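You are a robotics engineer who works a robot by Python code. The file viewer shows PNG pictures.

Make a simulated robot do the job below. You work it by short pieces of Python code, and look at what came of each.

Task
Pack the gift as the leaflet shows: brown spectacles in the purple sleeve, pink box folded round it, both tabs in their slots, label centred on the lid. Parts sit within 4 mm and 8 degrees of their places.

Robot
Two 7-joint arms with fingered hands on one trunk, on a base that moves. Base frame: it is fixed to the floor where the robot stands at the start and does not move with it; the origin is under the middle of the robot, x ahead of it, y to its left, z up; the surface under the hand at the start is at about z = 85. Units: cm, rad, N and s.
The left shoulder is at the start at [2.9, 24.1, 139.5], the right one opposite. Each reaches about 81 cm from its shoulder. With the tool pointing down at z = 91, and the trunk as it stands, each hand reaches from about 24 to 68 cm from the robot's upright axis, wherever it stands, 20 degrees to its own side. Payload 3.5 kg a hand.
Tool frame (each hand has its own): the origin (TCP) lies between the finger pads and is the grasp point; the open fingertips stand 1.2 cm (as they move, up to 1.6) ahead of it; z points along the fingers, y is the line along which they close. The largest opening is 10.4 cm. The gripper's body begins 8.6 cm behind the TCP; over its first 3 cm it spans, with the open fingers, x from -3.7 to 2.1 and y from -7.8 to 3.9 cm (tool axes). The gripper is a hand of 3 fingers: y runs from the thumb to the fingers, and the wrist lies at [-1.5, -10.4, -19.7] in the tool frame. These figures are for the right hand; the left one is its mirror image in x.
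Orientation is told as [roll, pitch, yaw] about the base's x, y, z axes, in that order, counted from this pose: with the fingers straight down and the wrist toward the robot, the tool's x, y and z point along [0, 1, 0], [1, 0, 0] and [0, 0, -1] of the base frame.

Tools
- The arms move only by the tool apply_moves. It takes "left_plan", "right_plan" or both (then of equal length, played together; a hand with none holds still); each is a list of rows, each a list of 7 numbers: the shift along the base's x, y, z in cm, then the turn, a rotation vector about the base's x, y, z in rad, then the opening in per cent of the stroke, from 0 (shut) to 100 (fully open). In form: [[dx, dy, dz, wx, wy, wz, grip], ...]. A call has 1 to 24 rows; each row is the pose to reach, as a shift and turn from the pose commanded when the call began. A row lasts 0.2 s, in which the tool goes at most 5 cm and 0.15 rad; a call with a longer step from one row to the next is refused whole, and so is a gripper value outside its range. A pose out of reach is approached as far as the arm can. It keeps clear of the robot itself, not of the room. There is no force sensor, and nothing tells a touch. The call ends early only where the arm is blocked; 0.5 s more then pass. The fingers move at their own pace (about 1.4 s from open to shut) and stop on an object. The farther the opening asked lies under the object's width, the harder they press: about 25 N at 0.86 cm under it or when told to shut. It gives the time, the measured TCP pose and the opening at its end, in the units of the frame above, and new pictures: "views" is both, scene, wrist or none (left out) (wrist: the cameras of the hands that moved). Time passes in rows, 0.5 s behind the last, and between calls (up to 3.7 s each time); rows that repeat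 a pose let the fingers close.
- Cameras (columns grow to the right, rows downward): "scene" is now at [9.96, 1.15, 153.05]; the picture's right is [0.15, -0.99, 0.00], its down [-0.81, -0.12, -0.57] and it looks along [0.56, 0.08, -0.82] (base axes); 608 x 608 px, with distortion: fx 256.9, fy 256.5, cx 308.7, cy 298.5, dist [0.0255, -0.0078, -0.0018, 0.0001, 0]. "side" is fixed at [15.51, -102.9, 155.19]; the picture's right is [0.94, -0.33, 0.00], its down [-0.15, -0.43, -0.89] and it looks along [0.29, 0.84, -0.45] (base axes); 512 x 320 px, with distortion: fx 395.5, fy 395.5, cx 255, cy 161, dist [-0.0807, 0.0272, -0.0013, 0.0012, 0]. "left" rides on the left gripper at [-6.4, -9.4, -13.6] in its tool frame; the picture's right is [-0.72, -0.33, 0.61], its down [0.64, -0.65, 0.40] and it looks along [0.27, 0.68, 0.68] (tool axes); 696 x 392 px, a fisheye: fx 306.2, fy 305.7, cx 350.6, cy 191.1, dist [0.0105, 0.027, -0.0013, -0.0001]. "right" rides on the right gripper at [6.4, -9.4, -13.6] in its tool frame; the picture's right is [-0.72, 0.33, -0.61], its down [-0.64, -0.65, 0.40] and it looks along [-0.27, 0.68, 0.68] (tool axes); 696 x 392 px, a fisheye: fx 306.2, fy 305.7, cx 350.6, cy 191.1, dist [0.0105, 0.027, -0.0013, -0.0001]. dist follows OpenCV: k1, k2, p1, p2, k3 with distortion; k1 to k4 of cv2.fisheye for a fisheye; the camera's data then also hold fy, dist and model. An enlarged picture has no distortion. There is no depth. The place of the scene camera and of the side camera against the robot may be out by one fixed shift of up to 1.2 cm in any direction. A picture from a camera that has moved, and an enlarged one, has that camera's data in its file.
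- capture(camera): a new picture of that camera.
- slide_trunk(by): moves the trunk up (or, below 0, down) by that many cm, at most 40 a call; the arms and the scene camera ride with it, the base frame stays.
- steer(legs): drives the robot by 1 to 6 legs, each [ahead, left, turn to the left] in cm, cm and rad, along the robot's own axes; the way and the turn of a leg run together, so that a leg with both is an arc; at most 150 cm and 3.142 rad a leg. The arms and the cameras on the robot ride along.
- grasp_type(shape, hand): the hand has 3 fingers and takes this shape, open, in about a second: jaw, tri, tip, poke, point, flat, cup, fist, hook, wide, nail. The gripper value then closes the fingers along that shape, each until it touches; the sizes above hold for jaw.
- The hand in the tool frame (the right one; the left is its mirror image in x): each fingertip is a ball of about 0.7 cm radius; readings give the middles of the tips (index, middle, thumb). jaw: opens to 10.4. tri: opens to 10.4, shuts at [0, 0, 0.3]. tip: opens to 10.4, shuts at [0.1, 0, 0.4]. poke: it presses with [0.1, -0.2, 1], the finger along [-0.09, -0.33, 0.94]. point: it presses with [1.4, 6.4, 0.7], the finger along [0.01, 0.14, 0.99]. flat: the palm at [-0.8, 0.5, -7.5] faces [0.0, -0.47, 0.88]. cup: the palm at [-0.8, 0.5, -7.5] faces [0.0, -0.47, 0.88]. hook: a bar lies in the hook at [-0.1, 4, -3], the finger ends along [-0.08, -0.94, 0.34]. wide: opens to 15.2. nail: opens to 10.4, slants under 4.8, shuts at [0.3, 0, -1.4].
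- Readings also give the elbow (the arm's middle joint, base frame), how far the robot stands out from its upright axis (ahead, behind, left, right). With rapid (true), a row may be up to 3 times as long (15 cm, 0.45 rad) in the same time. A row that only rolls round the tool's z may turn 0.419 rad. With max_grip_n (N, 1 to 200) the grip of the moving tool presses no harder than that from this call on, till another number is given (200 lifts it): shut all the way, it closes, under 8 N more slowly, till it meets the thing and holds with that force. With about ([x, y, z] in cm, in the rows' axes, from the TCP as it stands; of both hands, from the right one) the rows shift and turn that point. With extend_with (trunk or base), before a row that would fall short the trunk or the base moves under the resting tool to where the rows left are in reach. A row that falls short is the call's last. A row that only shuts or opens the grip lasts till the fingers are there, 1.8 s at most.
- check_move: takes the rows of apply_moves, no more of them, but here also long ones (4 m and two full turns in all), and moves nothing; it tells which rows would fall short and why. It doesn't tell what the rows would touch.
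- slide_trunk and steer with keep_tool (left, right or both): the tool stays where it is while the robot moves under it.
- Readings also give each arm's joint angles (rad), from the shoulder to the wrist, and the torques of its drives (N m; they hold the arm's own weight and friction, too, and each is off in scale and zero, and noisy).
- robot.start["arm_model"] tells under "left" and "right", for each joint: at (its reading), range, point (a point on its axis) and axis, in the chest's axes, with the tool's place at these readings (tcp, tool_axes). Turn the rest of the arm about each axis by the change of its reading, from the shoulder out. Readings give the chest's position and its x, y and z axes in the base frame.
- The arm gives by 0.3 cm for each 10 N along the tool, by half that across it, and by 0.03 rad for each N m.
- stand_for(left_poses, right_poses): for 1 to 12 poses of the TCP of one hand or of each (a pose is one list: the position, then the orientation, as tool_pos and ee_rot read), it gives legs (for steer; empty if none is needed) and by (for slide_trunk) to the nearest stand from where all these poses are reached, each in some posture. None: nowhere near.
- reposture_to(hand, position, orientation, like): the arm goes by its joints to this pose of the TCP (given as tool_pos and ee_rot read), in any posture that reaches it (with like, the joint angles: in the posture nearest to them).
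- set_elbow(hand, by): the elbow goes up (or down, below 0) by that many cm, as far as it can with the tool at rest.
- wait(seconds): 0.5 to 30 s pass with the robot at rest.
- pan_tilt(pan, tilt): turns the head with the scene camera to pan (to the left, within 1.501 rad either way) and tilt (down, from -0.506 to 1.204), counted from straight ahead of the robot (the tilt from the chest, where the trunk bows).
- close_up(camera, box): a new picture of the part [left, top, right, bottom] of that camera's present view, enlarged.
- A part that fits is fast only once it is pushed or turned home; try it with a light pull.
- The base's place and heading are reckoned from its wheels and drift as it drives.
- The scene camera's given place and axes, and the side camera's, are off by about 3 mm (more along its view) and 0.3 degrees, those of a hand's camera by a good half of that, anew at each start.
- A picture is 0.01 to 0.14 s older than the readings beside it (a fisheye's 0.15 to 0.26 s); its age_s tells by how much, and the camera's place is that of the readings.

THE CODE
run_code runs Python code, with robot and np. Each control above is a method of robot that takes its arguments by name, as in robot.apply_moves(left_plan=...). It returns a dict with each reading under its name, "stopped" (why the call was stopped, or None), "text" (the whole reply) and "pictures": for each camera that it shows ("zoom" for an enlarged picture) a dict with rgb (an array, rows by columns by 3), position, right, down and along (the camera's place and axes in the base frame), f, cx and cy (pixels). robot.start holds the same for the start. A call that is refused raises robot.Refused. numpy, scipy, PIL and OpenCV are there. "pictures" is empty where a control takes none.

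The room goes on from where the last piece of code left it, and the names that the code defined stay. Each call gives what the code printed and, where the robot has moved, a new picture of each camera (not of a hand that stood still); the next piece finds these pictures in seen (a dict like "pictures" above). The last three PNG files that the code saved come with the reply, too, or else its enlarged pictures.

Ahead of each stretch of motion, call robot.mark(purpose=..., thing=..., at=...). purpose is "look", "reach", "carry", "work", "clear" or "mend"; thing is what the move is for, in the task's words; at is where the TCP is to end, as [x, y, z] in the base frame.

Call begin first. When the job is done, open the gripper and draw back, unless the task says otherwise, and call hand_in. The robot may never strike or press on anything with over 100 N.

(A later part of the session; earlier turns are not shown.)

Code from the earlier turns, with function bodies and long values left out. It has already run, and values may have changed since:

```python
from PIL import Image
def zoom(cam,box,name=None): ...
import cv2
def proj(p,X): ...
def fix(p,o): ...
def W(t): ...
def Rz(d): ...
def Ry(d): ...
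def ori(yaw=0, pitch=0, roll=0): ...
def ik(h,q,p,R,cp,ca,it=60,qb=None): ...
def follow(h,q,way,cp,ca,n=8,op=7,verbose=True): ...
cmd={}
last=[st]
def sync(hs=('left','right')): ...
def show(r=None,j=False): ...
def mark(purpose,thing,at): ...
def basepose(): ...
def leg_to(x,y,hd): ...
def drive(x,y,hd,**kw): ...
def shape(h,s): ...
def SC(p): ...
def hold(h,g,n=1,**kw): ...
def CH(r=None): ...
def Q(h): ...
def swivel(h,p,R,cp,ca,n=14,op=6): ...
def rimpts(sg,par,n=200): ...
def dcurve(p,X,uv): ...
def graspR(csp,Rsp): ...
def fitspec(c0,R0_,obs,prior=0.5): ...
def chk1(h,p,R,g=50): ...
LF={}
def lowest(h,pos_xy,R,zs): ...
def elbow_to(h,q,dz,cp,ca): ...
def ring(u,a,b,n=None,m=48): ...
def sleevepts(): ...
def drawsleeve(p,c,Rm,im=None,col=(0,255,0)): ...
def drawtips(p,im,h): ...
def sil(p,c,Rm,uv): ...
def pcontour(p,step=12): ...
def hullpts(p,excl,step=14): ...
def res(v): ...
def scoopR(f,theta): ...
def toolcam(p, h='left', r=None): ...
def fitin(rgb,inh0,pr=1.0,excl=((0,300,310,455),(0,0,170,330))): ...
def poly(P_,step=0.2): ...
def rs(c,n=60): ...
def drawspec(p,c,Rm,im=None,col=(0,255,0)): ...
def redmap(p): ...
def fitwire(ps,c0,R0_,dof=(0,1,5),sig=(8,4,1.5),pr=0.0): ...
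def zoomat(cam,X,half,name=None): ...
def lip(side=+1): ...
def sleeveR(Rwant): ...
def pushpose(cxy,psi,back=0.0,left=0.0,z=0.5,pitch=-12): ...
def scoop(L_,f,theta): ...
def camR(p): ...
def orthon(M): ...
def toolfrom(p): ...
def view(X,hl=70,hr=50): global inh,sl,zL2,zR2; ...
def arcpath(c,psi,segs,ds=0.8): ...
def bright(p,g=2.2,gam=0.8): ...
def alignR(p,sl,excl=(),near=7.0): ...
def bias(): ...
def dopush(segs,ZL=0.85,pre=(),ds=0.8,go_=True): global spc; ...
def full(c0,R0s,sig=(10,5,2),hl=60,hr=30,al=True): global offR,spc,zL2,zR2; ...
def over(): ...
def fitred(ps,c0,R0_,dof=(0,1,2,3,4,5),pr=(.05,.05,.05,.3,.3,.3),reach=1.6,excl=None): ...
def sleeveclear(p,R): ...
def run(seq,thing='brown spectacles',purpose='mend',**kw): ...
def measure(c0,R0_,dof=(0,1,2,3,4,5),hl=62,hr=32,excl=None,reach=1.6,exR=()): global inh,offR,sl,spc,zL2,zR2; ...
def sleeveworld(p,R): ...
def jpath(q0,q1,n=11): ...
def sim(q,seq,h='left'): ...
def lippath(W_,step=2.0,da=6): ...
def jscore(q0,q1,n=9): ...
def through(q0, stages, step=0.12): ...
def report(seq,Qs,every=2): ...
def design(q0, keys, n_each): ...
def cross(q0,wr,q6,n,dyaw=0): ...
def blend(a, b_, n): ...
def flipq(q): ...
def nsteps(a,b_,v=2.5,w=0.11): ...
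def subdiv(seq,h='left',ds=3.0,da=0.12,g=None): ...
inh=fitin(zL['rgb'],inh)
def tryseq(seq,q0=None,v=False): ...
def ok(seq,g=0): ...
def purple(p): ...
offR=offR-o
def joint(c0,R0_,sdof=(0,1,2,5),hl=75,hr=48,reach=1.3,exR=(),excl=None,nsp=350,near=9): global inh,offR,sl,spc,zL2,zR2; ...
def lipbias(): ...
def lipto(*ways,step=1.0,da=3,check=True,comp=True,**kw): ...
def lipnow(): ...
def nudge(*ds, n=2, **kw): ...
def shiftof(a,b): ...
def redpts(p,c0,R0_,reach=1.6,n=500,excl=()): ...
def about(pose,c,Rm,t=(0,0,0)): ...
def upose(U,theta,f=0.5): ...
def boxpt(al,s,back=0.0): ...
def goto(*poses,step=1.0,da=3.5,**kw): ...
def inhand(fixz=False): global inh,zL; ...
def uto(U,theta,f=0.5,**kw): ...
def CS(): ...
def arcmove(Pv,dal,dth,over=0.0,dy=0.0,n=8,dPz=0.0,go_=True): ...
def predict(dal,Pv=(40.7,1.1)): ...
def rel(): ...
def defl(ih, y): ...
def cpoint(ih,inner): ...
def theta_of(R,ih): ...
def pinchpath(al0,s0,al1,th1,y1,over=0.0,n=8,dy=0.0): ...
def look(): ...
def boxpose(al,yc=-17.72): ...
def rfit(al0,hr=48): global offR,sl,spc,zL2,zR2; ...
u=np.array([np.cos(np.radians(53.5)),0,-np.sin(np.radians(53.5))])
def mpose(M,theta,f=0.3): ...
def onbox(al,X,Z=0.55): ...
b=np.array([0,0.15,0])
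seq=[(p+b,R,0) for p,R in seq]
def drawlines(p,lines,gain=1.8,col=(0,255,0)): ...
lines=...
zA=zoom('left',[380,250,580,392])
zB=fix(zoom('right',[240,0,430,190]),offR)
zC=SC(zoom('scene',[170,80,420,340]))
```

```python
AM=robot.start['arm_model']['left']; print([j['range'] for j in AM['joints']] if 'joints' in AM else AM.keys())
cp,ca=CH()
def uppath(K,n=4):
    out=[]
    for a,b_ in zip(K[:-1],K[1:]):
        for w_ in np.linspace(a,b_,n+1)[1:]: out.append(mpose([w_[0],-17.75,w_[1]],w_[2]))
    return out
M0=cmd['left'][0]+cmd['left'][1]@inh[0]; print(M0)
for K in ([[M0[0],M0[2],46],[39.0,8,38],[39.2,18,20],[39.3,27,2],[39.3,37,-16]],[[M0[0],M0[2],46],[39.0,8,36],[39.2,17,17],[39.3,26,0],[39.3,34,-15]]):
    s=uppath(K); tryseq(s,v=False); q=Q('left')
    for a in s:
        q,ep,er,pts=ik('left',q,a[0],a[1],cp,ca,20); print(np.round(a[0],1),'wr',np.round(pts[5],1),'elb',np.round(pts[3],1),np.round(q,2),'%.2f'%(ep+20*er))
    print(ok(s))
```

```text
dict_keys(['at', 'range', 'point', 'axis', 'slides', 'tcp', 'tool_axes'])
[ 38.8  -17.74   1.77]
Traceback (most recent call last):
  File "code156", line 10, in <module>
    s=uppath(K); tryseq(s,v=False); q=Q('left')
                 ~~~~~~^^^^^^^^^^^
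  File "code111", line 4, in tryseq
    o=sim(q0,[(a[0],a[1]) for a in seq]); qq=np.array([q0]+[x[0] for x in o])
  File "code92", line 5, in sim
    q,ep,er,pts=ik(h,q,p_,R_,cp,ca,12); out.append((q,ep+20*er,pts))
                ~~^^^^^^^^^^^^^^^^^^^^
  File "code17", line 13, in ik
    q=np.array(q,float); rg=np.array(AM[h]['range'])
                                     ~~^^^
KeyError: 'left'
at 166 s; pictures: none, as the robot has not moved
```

```python
AM=robot.start['arm_model']; print(AM['left']['range'])
for K in ([[M0[0],M0[2],46],[39.0,8,38],[39.2,18,20],[39.3,27,2],[39.3,37,-16]],):
    s=uppath(K); tryseq(s,v=False); q=Q('left')
    for a in s:
        q,ep,er,pts=ik('left',q,a[0],a[1],cp,ca,20); print(np.round(a[0],1),'wr',np.round(pts[5],1),'elb',np.round(pts[3],1),np.round(q,2),'%.2f'%(ep+20*er))
    print(ok(s))
```

```text
[[-1.15192, 2.96706], [-0.40143, 2.56563], [-2.56563, 2.56563], [0.03491, 2.51327], [-2.86234, 2.86234], [-2.00713, 2.00713], [-3.00197, 3.00197]]
maxerr 0.00 max dq 0.13 q6 max -0.35 end [ 0.32  0.28 -1.33  0.91 -0.7  -1.78 -0.3 ]
[ 27.1 -17.7  14.1] wr [ 19.2 -19.3  35. ] elb [ 22.4 -13.7  62.2] [ 0.47  0.52 -1.34  0.83 -0.06 -0.48 -0.6 ] 0.00
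[ 26.8 -17.7  15.2] wr [ 18.2 -19.3  35.8] elb [ 22.9 -12.7  62.6] [ 0.44  0.55 -1.32  0.93 -0.11 -0.57 -0.57] 0.00
[ 26.5 -17.7  16.3] wr [ 17.2 -19.3  36.6] elb [ 23.2 -12.   63. ] [ 0.42  0.58 -1.31  1.02 -0.15 -0.66 -0.54] 0.00
[ 26.2 -17.7  17.5] wr [ 16.2 -19.3  37.4] elb [ 23.5 -11.4  63.3] [ 0.4   0.6  -1.31  1.09 -0.19 -0.74 -0.52] 0.00
[ 25.5 -17.7  18.9] wr [ 14.  -19.3  38. ] elb [ 22.9 -10.8  63.2] [ 0.38  0.59 -1.3   1.15 -0.26 -0.88 -0.48] 0.00
[ 24.9 -17.7  20.3] wr [ 12.  -19.3  38.5] elb [ 22.2 -10.5  63. ] [ 0.36  0.57 -1.3   1.19 -0.32 -1.   -0.45] 0.00
[ 24.5 -17.7  21.7] wr [ 10.1 -19.3  38.8] elb [ 21.4 -10.3  62.7] [ 0.34  0.55 -1.3   1.21 -0.38 -1.12 -0.43] 0.00
[ 24.1 -17.7  23. ] wr [  8.4 -19.3  38.9] elb [ 20.6 -10.2  62.4] [ 0.33  0.52 -1.3   1.22 -0.43 -1.22 -0.41] 0.00
[ 23.8 -17.7  24.1] wr [  6.9 -19.4  38.7] elb [ 19.5 -10.4  62. ] [ 0.32  0.48 -1.31  1.19 -0.47 -1.31 -0.39] 0.00
[ 23.5 -17.7  25.1] wr [  5.6 -19.4  38.3] elb [ 18.5 -10.7  61.6] [ 0.31  0.44 -1.31  1.16 -0.52 -1.39 -0.37] 0.00
[ 23.4 -17.7  26.1] wr [  4.5 -19.4  37.9] elb [ 17.4 -11.1  61.3] [ 0.31  0.41 -1.32  1.12 -0.56 -1.46 -0.36] 0.00
[ 23.4 -17.7  27.1] wr [  3.6 -19.4  37.4] elb [ 16.4 -11.5  61. ] [ 0.31  0.37 -1.32  1.07 -0.59 -1.53 -0.34] 0.00
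[ 23.4 -17.7  28.4] wr [  2.9 -19.4  37. ] elb [ 15.7 -11.8  60.7] [ 0.31  0.34 -1.33  1.03 -0.62 -1.6  -0.33] 0.00
[ 23.5 -17.7  29.6] wr [  2.4 -19.4  36.7] elb [ 15.  -12.1  60.6] [ 0.31  0.32 -1.33  0.99 -0.65 -1.66 -0.32] 0.00
[ 23.8 -17.7  30.9] wr [  2.1 -19.4  36.2] elb [ 14.5 -12.5  60.4] [ 0.31  0.29 -1.33  0.95 -0.67 -1.72 -0.31] 0.00
[ 24.1 -17.7  32.2] wr [  2.1 -19.4  35.8] elb [ 14.  -12.8  60.3] [ 0.32  0.28 -1.33  0.91 -0.7  -1.78 -0.3 ] 0.00
(True, 'every row is in reach')
at 166 s; pictures: scene, side
```

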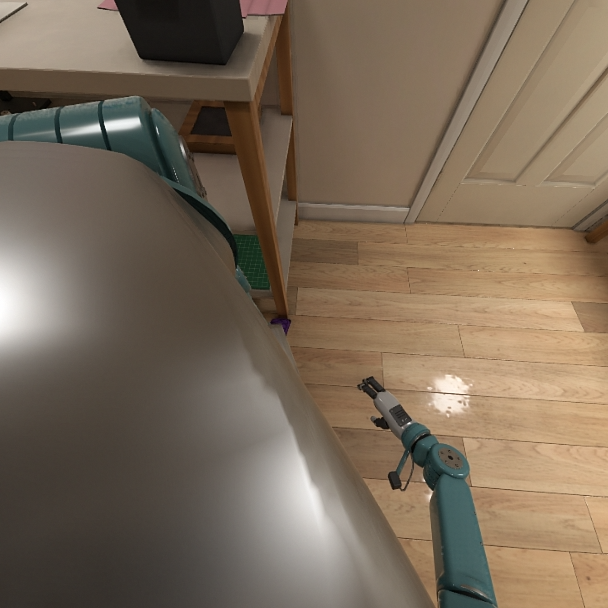

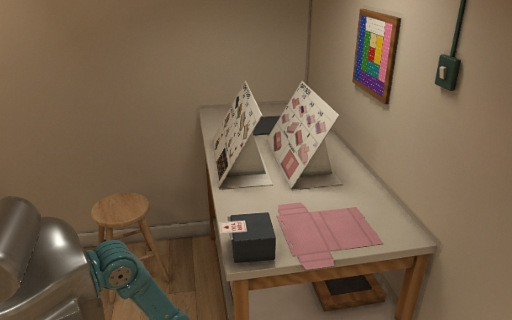

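```python
s=uppath([[M0[0],M0[2],46],[38.65,2.6,42]],2)+uppath([[38.65,2.6,42],[38.4,6.5,34]],3)+uppath([[38.4,6.5,34],[38.2,16,20]],5)
print(ok(s)); run([a+(0,) for a in s],purpose='mend')
inhand(); zB=zoomat('right',np.array([36,-17.7,17]),50); zA=zoomat('left',np.array([39,-17.7,16]),60); Image.fromarray(np.hstack([bright(zA,1.8),bright(zB,2.4)])).save('a.png')
```

```text
(True, 'every row is in reach')
t 169.4 stopped None base [-19.16 -13.07] -63.7 chest z 90.68
  left [ 23.17 -17.89  21.06] [-178.71  -72.48    0.8 ] w 1.48 err [ 0.1  -0.2   0.02] 0.004 elb [ 18.25 -11.27  61.21]
     q [ 0.32  0.43 -1.27  1.06 -0.47 -1.15 -0.39] tq [-0.71  2.09  0.15  1.53 -0.26 -0.57 -0.03] tips [[-0.54, 1.21, 0.4], [1.18, 1.27, 0.4], [0.03, -2.04, 0.25]]
  right [  6.97 -47.94  28.14] [24.99 18.05 10.03] w 7.24 err [ 0.14 -0.04  0.03] 0.001 elb [-23.43 -51.01  62.98]
     q [ 0.9  -0.01 -1.11  0.63  1.85 -0.76 -1.77] tq [ 7.53 -3.58  1.53  3.46  0.46 -0.3   0.01] tips [[0.64, 4.33, 0.39], [-1.13, 4.3, 0.41], [0.0, -4.4, 0.27]]
mouth [ 0.32  0.58 15.87] closed end [ 0.11 -0.59 -1.63] rot [-3.82  0.73  0.94] res 0.53
   lower [ 37.71 -18.08  14.64] upper [ 38.57 -18.1   16.82] theta 21.3
at 169 s; pictures: scene, left, side, a.png
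```

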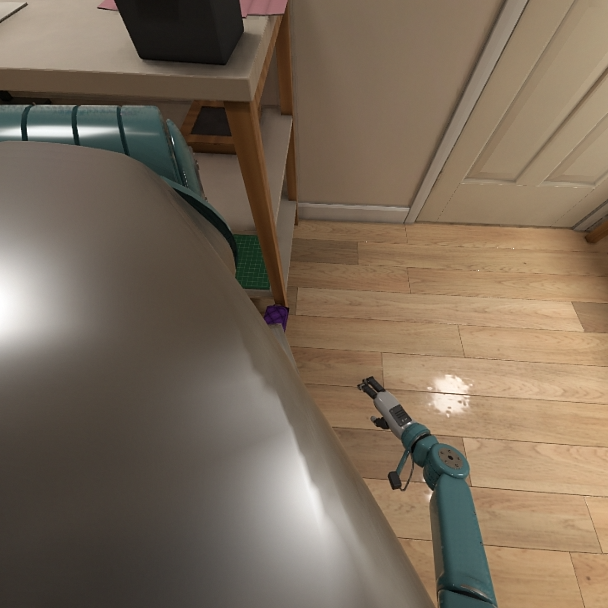

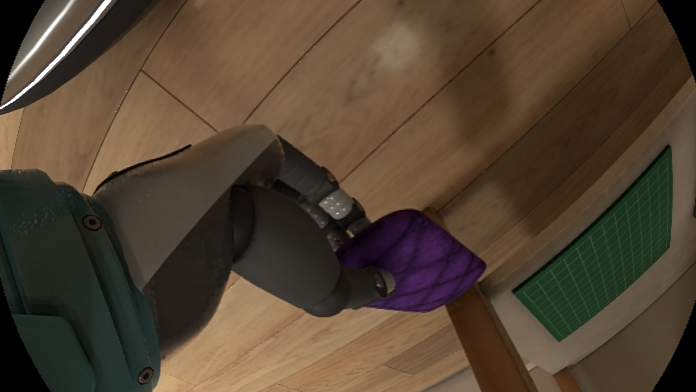

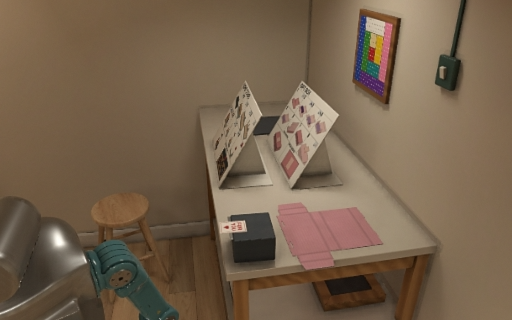

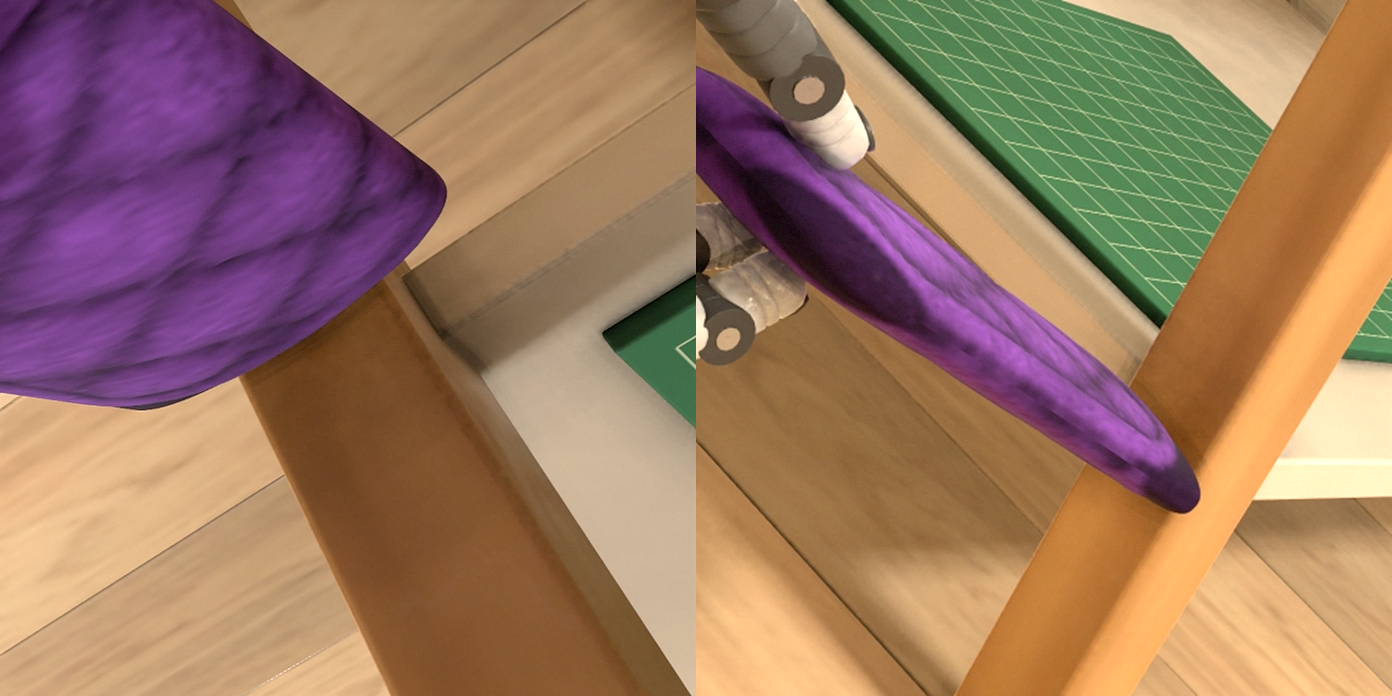

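```python
zB=zoomat('right',np.array([36,-17.7,4]),70); Image.fromarray(bright(zB,2.4)).save('a.png')
```

```text
at 169 s; pictures: a.png
```

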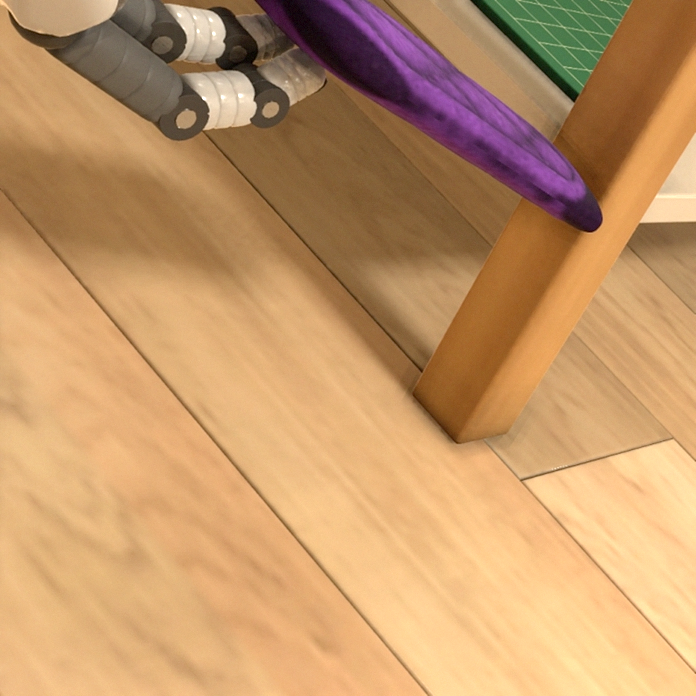

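```python
Image.fromarray(np.hstack([LF['2']['rgb'],LF['3']['rgb']])).resize((1500,750),Image.LANCZOS).save('a.png')
Image.fromarray(np.hstack([LF['4']['rgb'],LF['8']['rgb']])).resize((1500,750),Image.LANCZOS).save('b.png')
print({k:(v['rgb'].shape,v['f']) for k,v in LF.items()})
```

```text
{'2': ((608, 608, 3), 3185.8), '3': ((608, 608, 3), 3159.3), '4': ((608, 608, 3), 3138.3), '8': ((608, 608, 3), 3133.1)}
at 169 s; pictures: a.png, b.png
```

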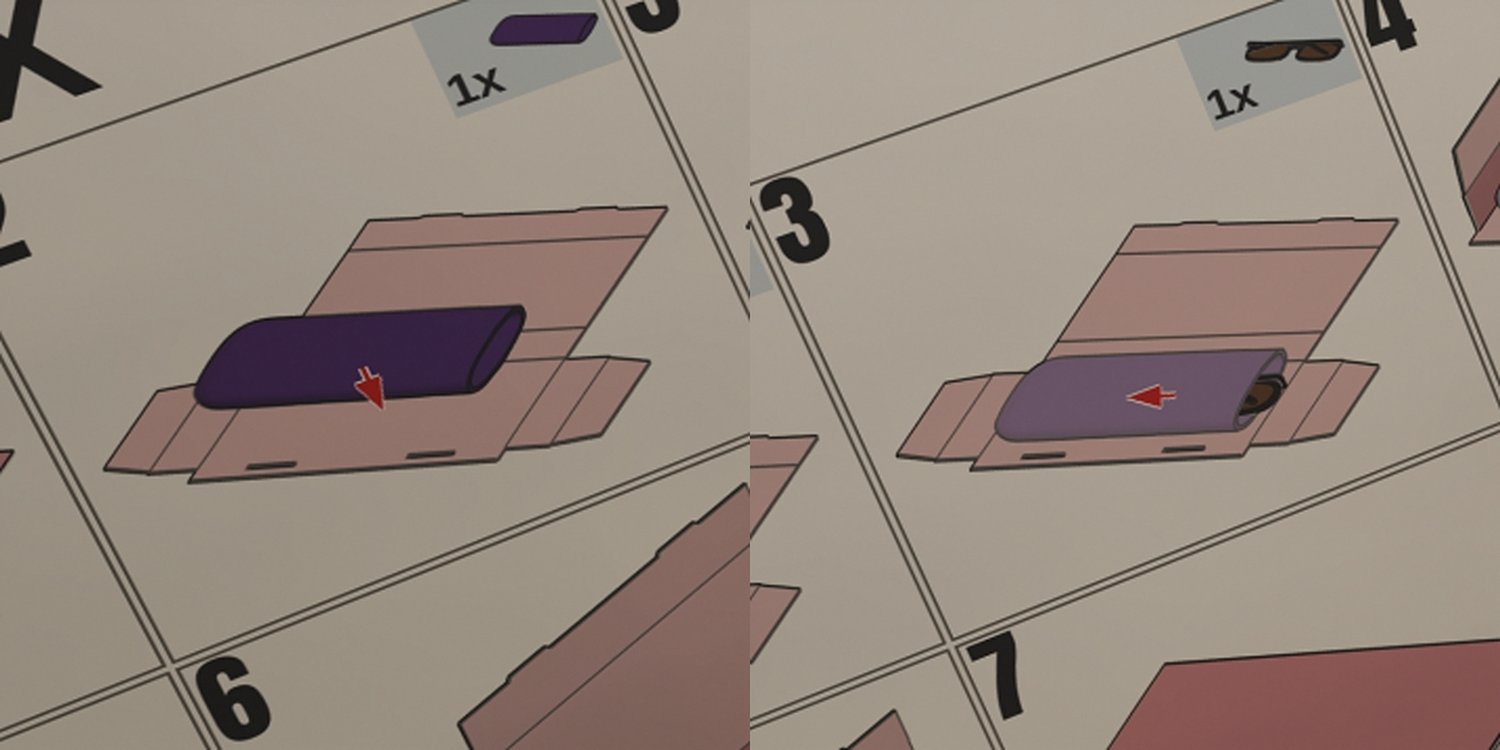

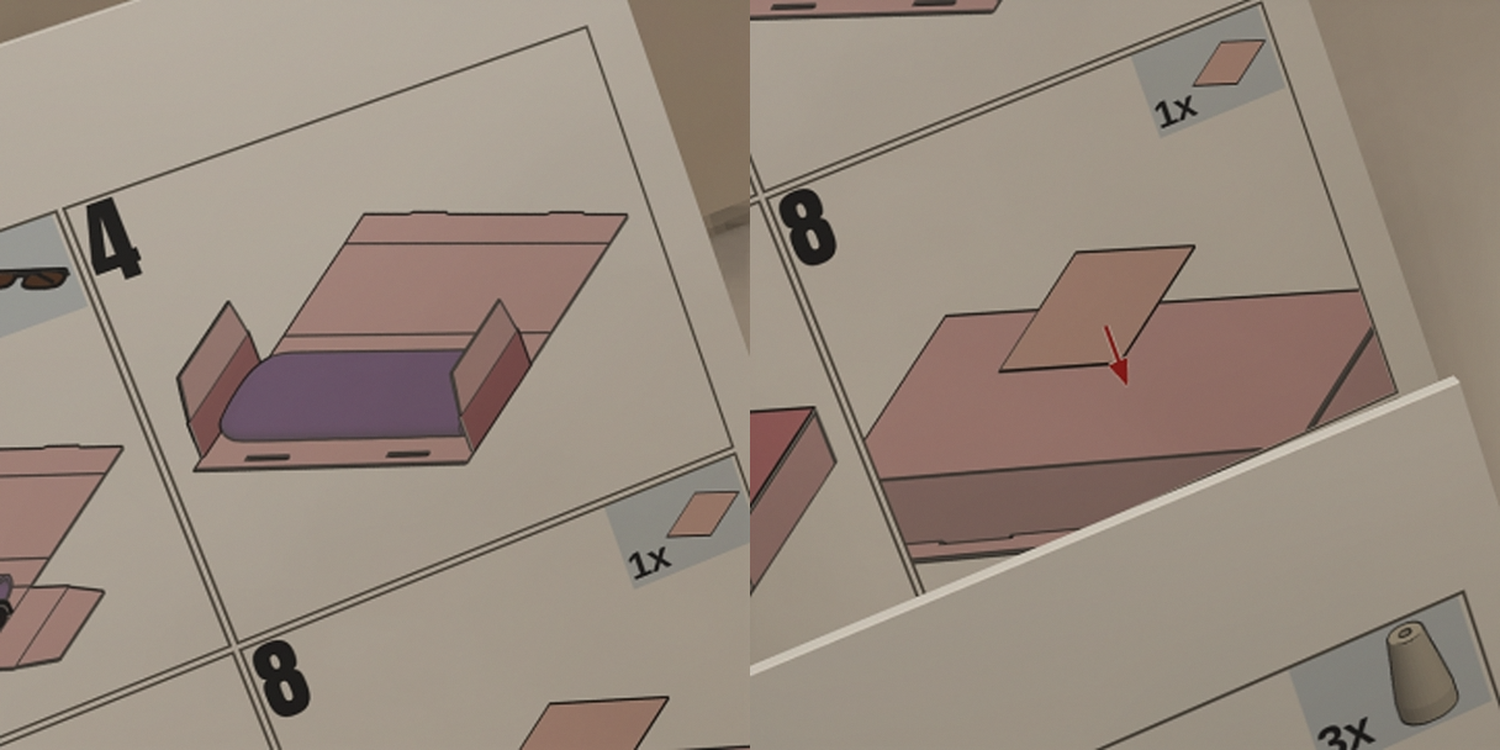

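```python
def chestrel(r):
    x,y,hd=r['robot x, y, heading']; Rb=Rz(np.degrees(hd)); A_=np.array(r['chest axes'])
    return Rb.T@(np.array(r['chest position'])-[x,y,0]),(Rb.T@A_.T).T
for k,v in list(globals().items())+[('start',robot.start),('last',last[0])]:
    if isinstance(v,dict) and 'chest position' in v:
        c_,a_=chestrel(v); print(k,v['t'],np.round(c_,1),np.round(a_,2).tolist(),v['left_joint angles'])
print([k for k in last[0].keys()]); print(last[0]['text'])
```

```text
st 1.6 [  1.5  -0.1 139.8] [[1.0, -0.0, -0.03], [0.0, 1.0, 0.0], [0.03, -0.0, 1.0]] [0.218, 0.225, -0.271, 2.489, 0.086, -1.991, 0.377]
start 0.0 [  1.5  -0.1 139.8] [[1.0, -0.0, -0.03], [0.0, 1.0, 0.0], [0.03, -0.0, 1.0]] [0.218, 0.225, -0.271, 2.489, 0.086, -1.991, 0.377]
last 169.4 [17.1  0.3 90.7] [[0.88, -0.0, -0.47], [0.0, 1.0, 0.0], [0.47, -0.0, 0.88]] [0.323, 0.428, -1.274, 1.065, -0.473, -1.154, -0.389]
['stopped', 'text', 't', 'left_tool_pos', 'left_ee_rot', 'left_gripper_width', 'left_shape', 'left_fingertips', 'left_joint angles', 'left_joint torques', 'left_elbow', 'right_tool_pos', 'right_ee_rot', 'right_gripper_width', 'right_shape', 'right_fingertips', 'right_joint angles', 'right_joint torques', 'right_elbow', "left joints allow a turn about the tool's z of", 'trunk travel left (down, up)', 'robot x, y, heading', 'stands out', 'chest position', 'chest axes', 'head pan, tilt', 'pictures']
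t: 169.4
left_tool_pos: [20.09, -21.29, 21.06]
left_ee_rot: [0.014, 1.265, 3.007]
left_gripper_width: 1.48
left_shape: jaw
left_fingertips: [[-0.54, 1.21, 0.4], [1.18, 1.27, 0.4], [0.03, -2.04, 0.25]]
left_joint angles: [0.323, 0.428, -1.274, 1.065, -0.473, -1.154, -0.389]
left_joint torques: [-0.71, 2.09, 0.15, 1.53, -0.26, -0.57, -0.03]
left_elbow: [16.26, -13.99, 61.21]
right_tool_pos: [-0.62, -48.44, 28.14]
right_ee_rot: [0.175, -0.315, 0.279]
right_gripper_width: 7.24
right_shape: jaw
right_fingertips: [[0.64, 4.33, 0.39], [-1.13, 4.3, 0.41], [0.0, -4.4, 0.27]]
right_joint angles: [0.904, -0.01, -1.114, 0.632, 1.852, -0.757, -1.773]
right_joint torques: [7.53, -3.58, 1.53, 3.46, 0.46, -0.3, 0.01]
right_elbow: [-31.12, -46.72, 62.98]
left joints allow a turn about the tool's z of: [0.873, -1.047]
trunk travel left (down, up): [-0.1, 75.3]
robot x, y, heading: [-20.97, -9.91, -1.269]
stands out: [52.4, 24.0, 41.4, 30.2]
chest position: [-15.62, -26.14, 90.68]
chest axes: [[0.2607, -0.8422, -0.4721], [0.9553, 0.2957, 0.0], [0.1396, -0.4509, 0.8816]]
head pan, tilt: [1.201, 1.1]
at 169 s; pictures: none, as the robot has not moved
```

```python
def chest(bx,by,hd,z,bow=1.7,ahead=1.5):
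    Rb=Rz(hd); return np.array([bx,by,0])+Rb@[ahead,0,z],(Rb@Ry(bow)).T
rng=np.random.default_rng(0)
def sols(h,p,R,cp_,ca_,n=25):
    rg=np.array(AM[h]['range']); out=[]
    for k in range(n):
        q,ep,er,pts=ik(h,rng.uniform(rg[:,0]*0.7,rg[:,1]*0.7),np.array(p,float),R,cp_,ca_,80)
        if ep+20*er<0.05: out.append((np.minimum(q-rg[:,0],rg[:,1]-q).min(),q,pts))
    out.sort(key=lambda x:-x[0]); return out
for bx in (-15,-5):
  for z in (110,120,130):
    for f_ in (-30,-60):
        cp_,ca_=chest(bx,-5,0,z); o=sols('left',[36,10,86.3],ori(f_,90),cp_,ca_,12)
        print(bx,z,f_,[(round(m,2),np.round(q,2).tolist(),np.round(pts[3]).tolist()) for m,q,pts in o[:2]])
```

```text
-15 110 -30 [(np.float64(0.81), [0.13, 0.4, -0.42, 1.51, 0.23, 0.79, 0.22], [-6.0, 30.0, 82.0]), (np.float64(0.33), [0.06, -0.07, 0.15, 1.51, -0.74, 0.93, 0.89], [-8.0, 17.0, 80.0])]
-15 110 -60 [(np.float64(0.8), [0.47, 0.52, -0.65, 1.1, 0.05, 1.21, 0.81], [2.0, 33.0, 86.0]), (np.float64(0.76), [0.6, 0.63, -0.99, 1.1, 0.37, 1.25, 0.64], [4.0, 35.0, 89.0])]
-15 120 -30 [(np.float64(0.52), [0.19, 0.12, -0.14, 0.97, -0.24, 1.19, 0.45], [-4.0, 22.0, 91.0]), (np.float64(0.47), [0.18, 0.07, -0.04, 0.97, -0.36, 1.2, 0.5], [-4.0, 21.0, 91.0])]
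-15 120 -60 []
-15 130 -30 []
-15 130 -60 []
-5 110 -30 [(np.float64(0.69), [0.11, 0.81, -0.93, 1.82, 0.87, 1.05, -0.37], [2.0, 39.0, 88.0]), (np.float64(0.69), [-0.08, 0.67, -0.62, 1.82, 0.61, 0.9, -0.17], [-2.0, 36.0, 85.0])]
-5 110 -60 [(np.float64(0.91), [0.07, 0.62, -0.45, 1.55, -0.02, 1.1, 0.77], [2.0, 36.0, 85.0]), (np.float64(0.89), [0.19, 0.77, -0.72, 1.55, 0.25, 1.12, 0.56], [4.0, 39.0, 88.0])]
-5 120 -30 [(np.float64(0.83), [-0.02, 0.48, -0.66, 1.35, 0.4, 1.18, 0.0], [-1.0, 31.0, 92.0]), (np.float64(0.82), [-0.06, 0.42, -0.55, 1.35, 0.28, 1.15, 0.08], [-2.0, 30.0, 92.0])]
-5 120 -60 [(np.float64(0.56), [0.23, 0.5, -0.68, 1.02, 0.04, 1.45, 0.62], [6.0, 32.0, 94.0]), (np.float64(0.56), [0.19, 0.45, -0.54, 1.02, -0.08, 1.45, 0.69], [5.0, 31.0, 93.0])]
-5 130 -30 [(np.float64(0.27), [0.23, 0.02, 0.07, 0.35, -0.47, 1.74, 0.32], [7.0, 20.0, 101.0]), (np.float64(0.27), [0.23, 0.02, 0.11, 0.35, -0.51, 1.74, 0.32], [7.0, 20.0, 101.0])]
-5 130 -60 []
at 169 s; pictures: none, as the robot has not moved
```

```python
M0=cmd['left'][0]+cmd['left'][1]@inh[0]; print(M0)
s=uppath([[M0[0],M0[2],21.3],[38.4,26,3],[38.8,35,-12]],5)
e=mpose([38.0,-27,43],-22,f=-14)
s+=blend(s[-1],e,4); tryseq(s); print(ok(s))
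run([a+(0,) for a in s]); inhand()
zB=zoomat('right',np.array([34,-25,41]),70); zC=zoom('scene',[240,240,380,380]); Image.fromarray(bright(zB,2.2)).save('a.png'); Image.fromarray(bright(zC,1.4)).save('b.png')
```

```text
[ 38.04 -17.85  15.71]
maxerr 0.00 max dq 0.08 q6 max -1.15 end [ 0.34  0.34 -1.4   1.05 -0.92 -1.89 -0.45]
(False, "left hand would fall short: row 9, 10, 11, 12, 13, 14 (row 9: the arm would meet the robot's body; short by 1.2 cm and 0.07 rad; another posture of the arm reaches the last pose; with extend_with the robot looks for a place from which the rows are in reach)")
left hand would fall short: row 9, 10, 11, 12, 13, 14 (row 9: the arm would meet the robot's body; short by 1.2 cm and 0.07 rad; another posture of the arm reaches the last pose; with extend_with the robot looks for a place from which the rows are in reach)
Traceback (most recent call last):
  File "code163", line 5, in <module>
    run([a+(0,) for a in s]); inhand()
    ~~~^^^^^^^^^^^^^^^^^^^^^
  File "code88", line 4, in run
    if 'every row is in reach' not in t_: print(t_); raise RuntimeError('not in reach')
                                                     ^^^^^^^^^^^^^^^^^^^^^^^^^^^^^^^^^^
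RuntimeError: not in reach
at 169 s; pictures: scene, side
```

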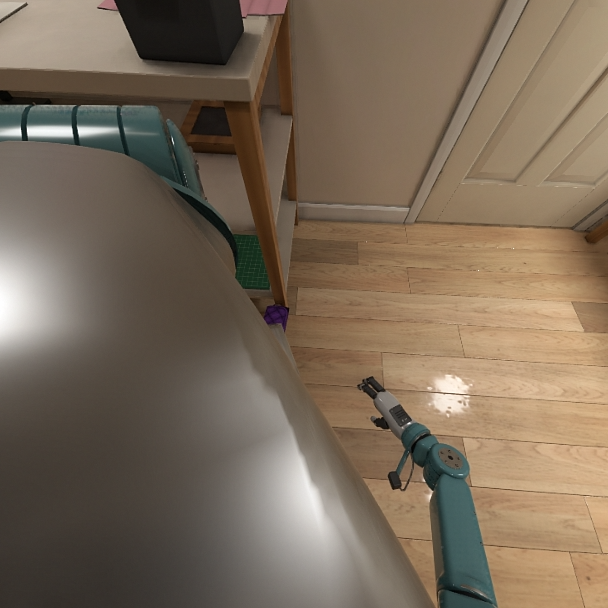

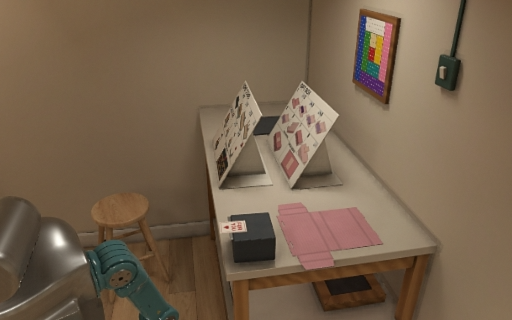

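```python
for z1,z2,t2 in ((28,39,-10),(30,42,-10),(30,40,-7)):
    s=uppath([[M0[0],M0[2],21.3],[38.5,z1,3],[39.0,z2,t2]],5); tryseq(s); print(z1,z2,t2,ok(s))
```

```text
maxerr 0.00 max dq 0.09 q6 max -1.15 end [ 0.24  0.44 -1.29  1.32 -0.74 -1.88 -0.44]
28 39 -10 (True, 'every row is in reach')
maxerr 0.00 max dq 0.11 q6 max -1.15 end [ 0.16  0.49 -1.2   1.5  -0.83 -1.92 -0.54]
30 42 -10 (True, 'every row is in reach')
maxerr 0.00 max dq 0.11 q6 max -1.15 end [ 0.21  0.51 -1.28  1.5  -0.74 -1.91 -0.5 ]
30 40 -7 (True, 'every row is in reach')
at 169 s; pictures: scene, side
```

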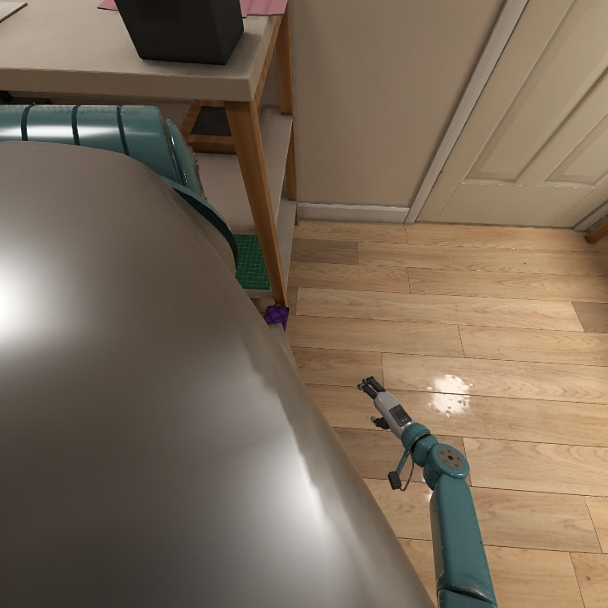

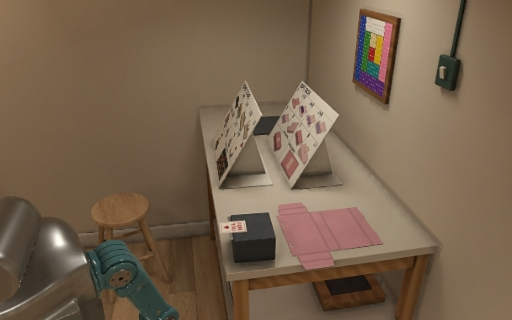

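```python
s=uppath([[M0[0],M0[2],21.3],[38.5,28,3],[39.0,39,-10]],5)
e1_=mpose([38.6,-30,44],-14,f=-10); e2_=mpose([37,-50,57],-30,f=-32)
s+=blend(s[-1],e1_,4); s+=blend(e1_,e2_,7); s=subdiv(s,ds=4.5,da=0.14,g=0); tryseq(s); print(len(s),ok(s))
run(s); inhand()
zC=zoom('scene',[280,240,480,440]); Image.fromarray(bright(zC,1.4)).save('b.png')
```

```text
maxerr 0.00 max dq 0.09 q6 max -1.15 end [ 0.54  0.49 -1.32  1.54 -1.22 -1.76 -1.04]
21 (True, 'every row is in reach')
t 174.1 stopped None base [-19.16 -13.07] -63.7 chest z 90.69
  left [ 25.76 -43.04  48.82] [-33.8  -56.04 178.02] w 1.5 err [ 0.16 -0.3   0.18] 0.005 elb [ 20.11 -13.66  61.38]
     q [ 0.41  0.45 -1.12  1.54 -1.36 -1.62 -1.08] tq [ 1.98  1.58  1.05  4.15 -1.02 -0.38 -0.06] tips [[-0.54, 1.21, 0.4], [1.15, 1.4, 0.42], [0.03, -2.04, 0.25]]
  right [  6.97 -47.94  28.14] [24.99 18.05 10.03] w 7.24 err [ 0.14 -0.04  0.03] 0.001 elb [-23.43 -51.01  62.98]
     q [ 0.9  -0.01 -1.11  0.63  1.85 -0.76 -1.77] tq [ 7.49 -3.76  1.48  3.38  0.46 -0.31  0.  ] tips [[0.64, 4.33, 0.39], [-1.13, 4.3, 0.41], [0.0, -4.4, 0.27]]
mouth [ 0.52  0.41 15.8 ] closed end [ 0.08 -0.6  -1.71] rot [-3.26  1.51  2.51] res 0.48
   lower [ 37.38 -50.73  56.31] upper [ 36.34 -50.15  58.32] theta -30.7
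at 174 s; pictures: scene, left, side, b.png
```

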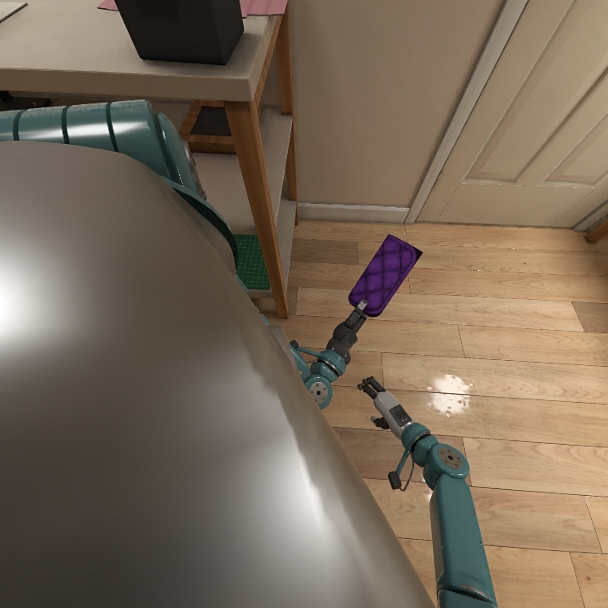

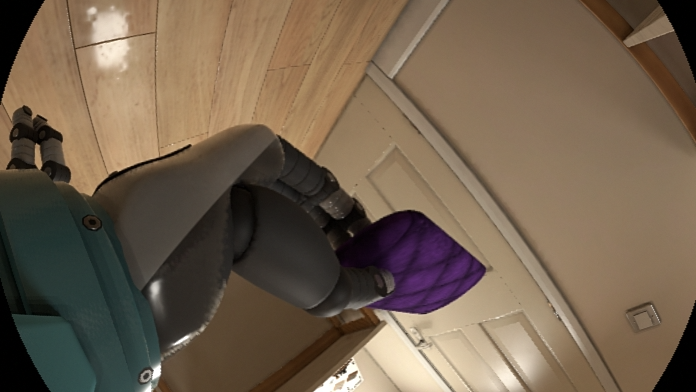

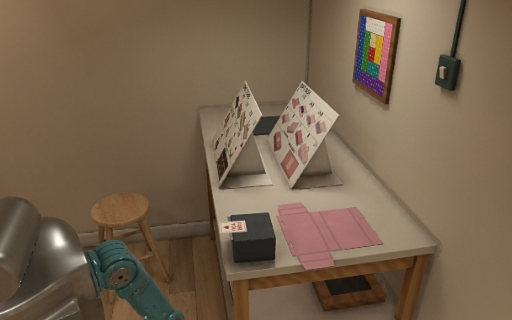

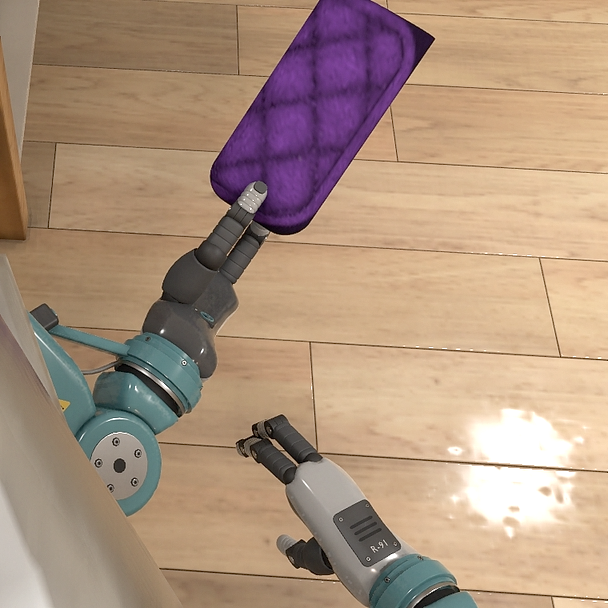

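```python
mark('mend','purple sleeve with the spectacles',cmd['left'][0]+[0,0,28])
r=robot.slide_trunk(by=28); last[0]=r; sync(); show(j=True); print(r['text'][:300]); print(chestrel(r),r['trunk travel left (down, up)']); inhand()
```

```text
t 178.1 stopped None base [-19.16 -13.08] -63.7 chest z 118.64
  left [ 25.73 -43.03  76.62] [-33.86 -56.04 177.85] w 1.48 err [0. 0. 0.] 0.000 elb [12.23 -9.34 88.87]
     q [ 0.2   0.26 -0.85  1.27 -1.4  -1.31 -1.1 ] tq [ 4.91  0.62  1.79  4.3  -0.87 -0.5  -0.14] tips [[-0.54, 1.21, 0.4], [1.15, 1.4, 0.42], [0.03, -2.04, 0.25]]
  right [  9.68 -53.65  66.4 ] [30.14 17.48 -6.88] w 7.24 err [0. 0. 0.] 0.000 elb [-22.45 -46.08  97.4 ]
     q [ 0.87 -0.13 -0.85  0.41  1.68 -0.87 -1.88] tq [12.29 -4.15  1.57  3.52  0.54 -0.16 -0.02] tips [[0.64, 4.33, 0.39], [-1.13, 4.3, 0.41], [0.0, -4.4, 0.27]]
t: 178.1
left_tool_pos: [18.68, -46.53, 76.62]
left_ee_rot: [3.104, 0.978, -0.748]
left_gripper_width: 1.48
left_shape: jaw
left_fingertips: [[-0.54, 1.21, 0.4], [1.15, 1.4, 0.42], [0.03, -2.04, 0.25]]
left_joint angles: [0.202, 0.26, -0.855, 1.271, -1.398, -1.314, -1.1]
left_joint torques: [4.91, 0
(array([  5.2 ,   0.27, 118.64]), array([[ 0.99, -0.  , -0.14],
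       [ 0.  ,  1.  ,  0.  ],
       [ 0.14, -0.  ,  0.99]])) [-28.1, 47.3]
mouth [ 0.21  0.34 15.84] closed end [ 0.12 -0.58 -1.68] rot [-2.99  0.36  2.58] res 0.49
   lower [ 37.54 -50.43  84.18] upper [ 36.48 -49.84  86.19] theta -30.9
at 178 s; pictures: scene, right, left, side, 712_zoom.png
```

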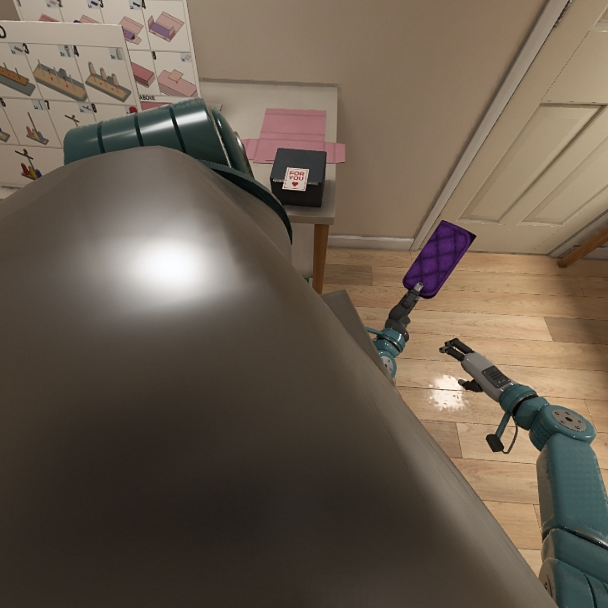

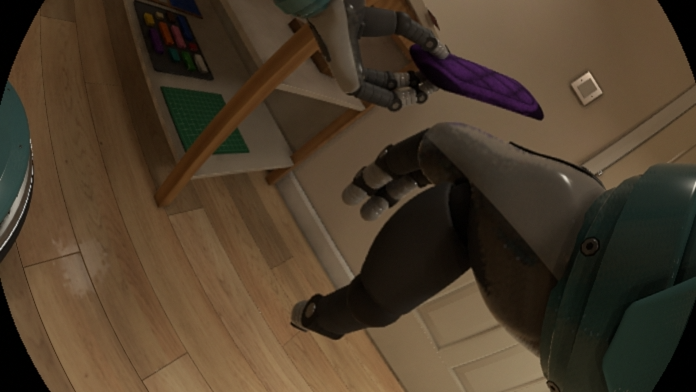

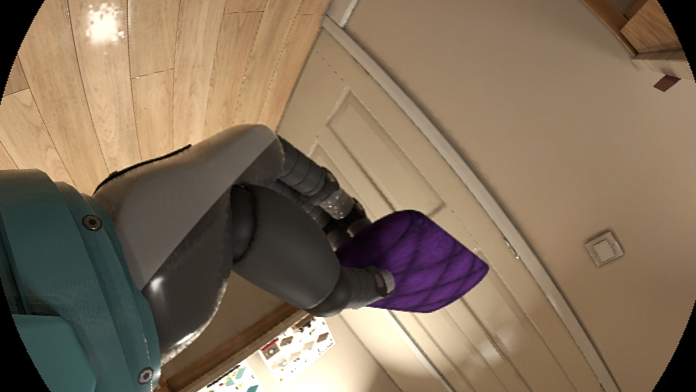

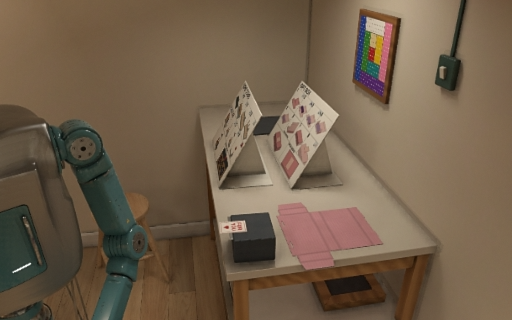

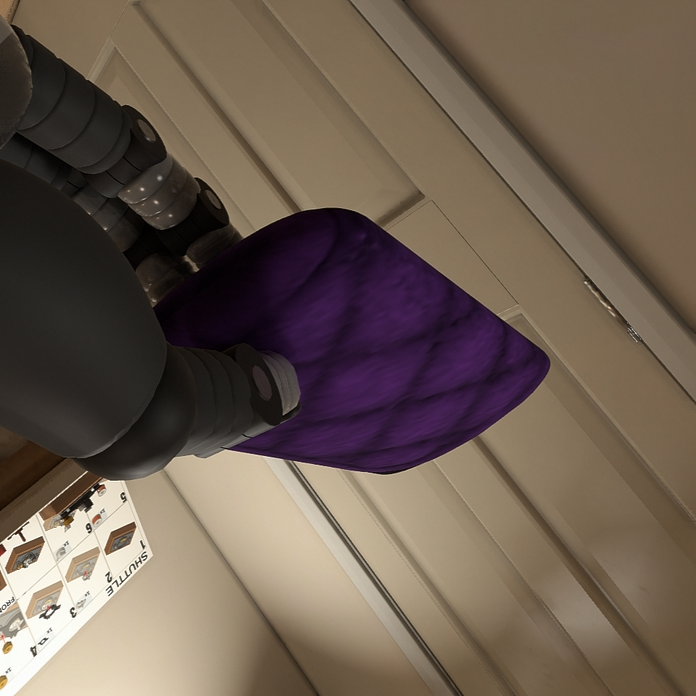

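```python
cp,ca=CH(); bx,by,hd=basepose(); print(bx,by,hd)
WR=np.array([1.5,-10.4,-19.7])
def relw(p,b=None): 
    b=b or (bx,by,hd); return np.array([b[0],b[1],0])+Rz(b[2])@np.array(p,float)
def wpose(w_,f,theta):
    R=sleeveR(scoopR(f,theta)); return np.array(w_,float)-R@WR,R
w0=cmd['left'][0]+cmd['left'][1]@WR; print('wrist rel',Rz(-hd)@(w0-[bx,by,0]))
def flippath(wf,frel,n=24,emax=165,wm=None):
    out=[]; f0=-33+0; f1=frel+180+hd
    for u in np.linspace(0,1,n+1)[1:]:
        w_=w0+(relw(wf)-w0)*(np.sin(u*np.pi/2))+(0 if wm is None else Rz(hd)@np.array(wm)*np.sin(np.pi*u))
        out.append(wpose(w_,f0+(f1-f0)*u,-(31+(emax-31)*u)))
    return out
for frel in (-45,-60,-75,-90):
    for wf in ([28,25,86],[33,22,88],[25,35,86]):
        s=flippath(wf,frel); print(frel,wf,end=' '); tryseq(s)
```

```text
-19.159994609080947 -13.078299070597408 -63.708344202101465
wrist rel [28.7  14.04 74.28]
-45 [28, 25, 86] maxerr 0.00 max dq 0.20 q6 max -1.02 end [ 0.01  0.64 -0.6   1.9  -2.76 -1.02 -3.  ]
-45 [33, 22, 88] maxerr 0.00 max dq 0.15 q6 max -0.90 end [ 0.19  0.55 -0.64  1.83 -2.74 -0.9  -2.99]
-45 [25, 35, 86] maxerr 0.00 max dq 0.18 q6 max -1.23 end [-0.22  0.85 -0.37  1.9  -2.71 -1.23 -2.85]
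-60 [28, 25, 86] maxerr 0.00 max dq 0.17 q6 max -1.12 end [ 0.17  0.78 -0.85  1.9  -2.73 -1.12 -2.91]
-60 [33, 22, 88] maxerr 0.00 max dq 0.13 q6 max -1.01 end [ 0.34  0.68 -0.88  1.83 -2.69 -1.01 -2.88]
-60 [25, 35, 86] maxerr 0.00 max dq 0.17 q6 max -1.31 end [-0.12  0.97 -0.56  1.9  -2.74 -1.34 -2.75]
-75 [28, 25, 86] maxerr 0.00 max dq 0.15 q6 max -1.22 end [ 0.34  0.86 -1.09  1.9  -2.75 -1.22 -2.8 ]
-75 [33, 22, 88] maxerr 0.00 max dq 0.12 q6 max -1.11 end [ 0.48  0.75 -1.09  1.83 -2.71 -1.11 -2.74]
-75 [25, 35, 86] maxerr 0.00 max dq 0.18 q6 max -1.31 end [ 0.    1.06 -0.75  1.9  -2.81 -1.45 -2.63]
-90 [28, 25, 86] maxerr 0.00 max dq 0.15 q6 max -1.31 end [ 0.52  0.9  -1.32  1.9  -2.8  -1.32 -2.67]
-90 [33, 22, 88] maxerr 0.00 max dq 0.11 q6 max -1.23 end [ 0.64  0.79 -1.29  1.83 -2.75 -1.23 -2.6 ]
-90 [25, 35, 86] maxerr 0.13 max dq 0.19 q6 max -1.31 end [ 0.23  1.14 -1.06  1.9  -2.86 -1.57 -2.56]
at 178 s; pictures: none, as the robot has not moved
```

```python
def fin(frel,wf,e): return wpose(relw(wf),frel+180+hd,-e)
for frel in (-60,-70):
    for wf in ([33,22,88],[36,20,88]):
        s=flippath(wf,frel,n=20); s2=s+[fin(frel,[wf[0],wf[1],82],172),fin(frel,[wf[0],wf[1],76],180),fin(frel,[wf[0],wf[1],75],182)]
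        print(frel,wf,end=' '); tryseq(s2); print('   ',ok(s2))
pr_=relw([36,-28,102]); Rr=ori(hd+25,0,0)
follow('right',Q('right'),[(relw([44,-12,80]),ori(hd+65,12,-3)),(pr_,Rr)],cp,ca)
```

```text
-60 [33, 22, 88] maxerr 0.00 max dq 0.29 q6 max -1.00 end [ 0.45  0.51 -1.14  1.24 -2.76 -1.16 -2.89]
    (True, 'every row is in reach')
-60 [36, 20, 88] maxerr 0.00 max dq 0.31 q6 max -0.99 end [ 0.53  0.42 -1.18  1.12 -2.73 -1.17 -2.87]
    (True, 'every row is in reach')
-70 [33, 22, 88] maxerr 0.00 max dq 0.29 q6 max -1.07 end [ 0.55  0.54 -1.34  1.24 -2.74 -1.23 -2.84]
    (True, 'every row is in reach')
-70 [36, 20, 88] maxerr 0.00 max dq 0.31 q6 max -1.06 end [ 0.63  0.44 -1.37  1.12 -2.71 -1.24 -2.81]
    (True, 'every row is in reach')
   right [-10.43 -57.84  80.  ] [ 0.57  0.82 -0.85  1.93  1.12 -0.76 -0.43] err 0.00 elb [-50.91 -48.86  98.89] clr 40.4 ('fing', 'table')
   right [-28.32 -57.76 102.  ] [ 0.56  1.78 -0.34  2.51  1.4  -0.89  0.59] err 1.94 elb [-63.82 -43.44 124.33] clr 57.2 ('fing', 'table')
at 178 s; pictures: scene, side
```

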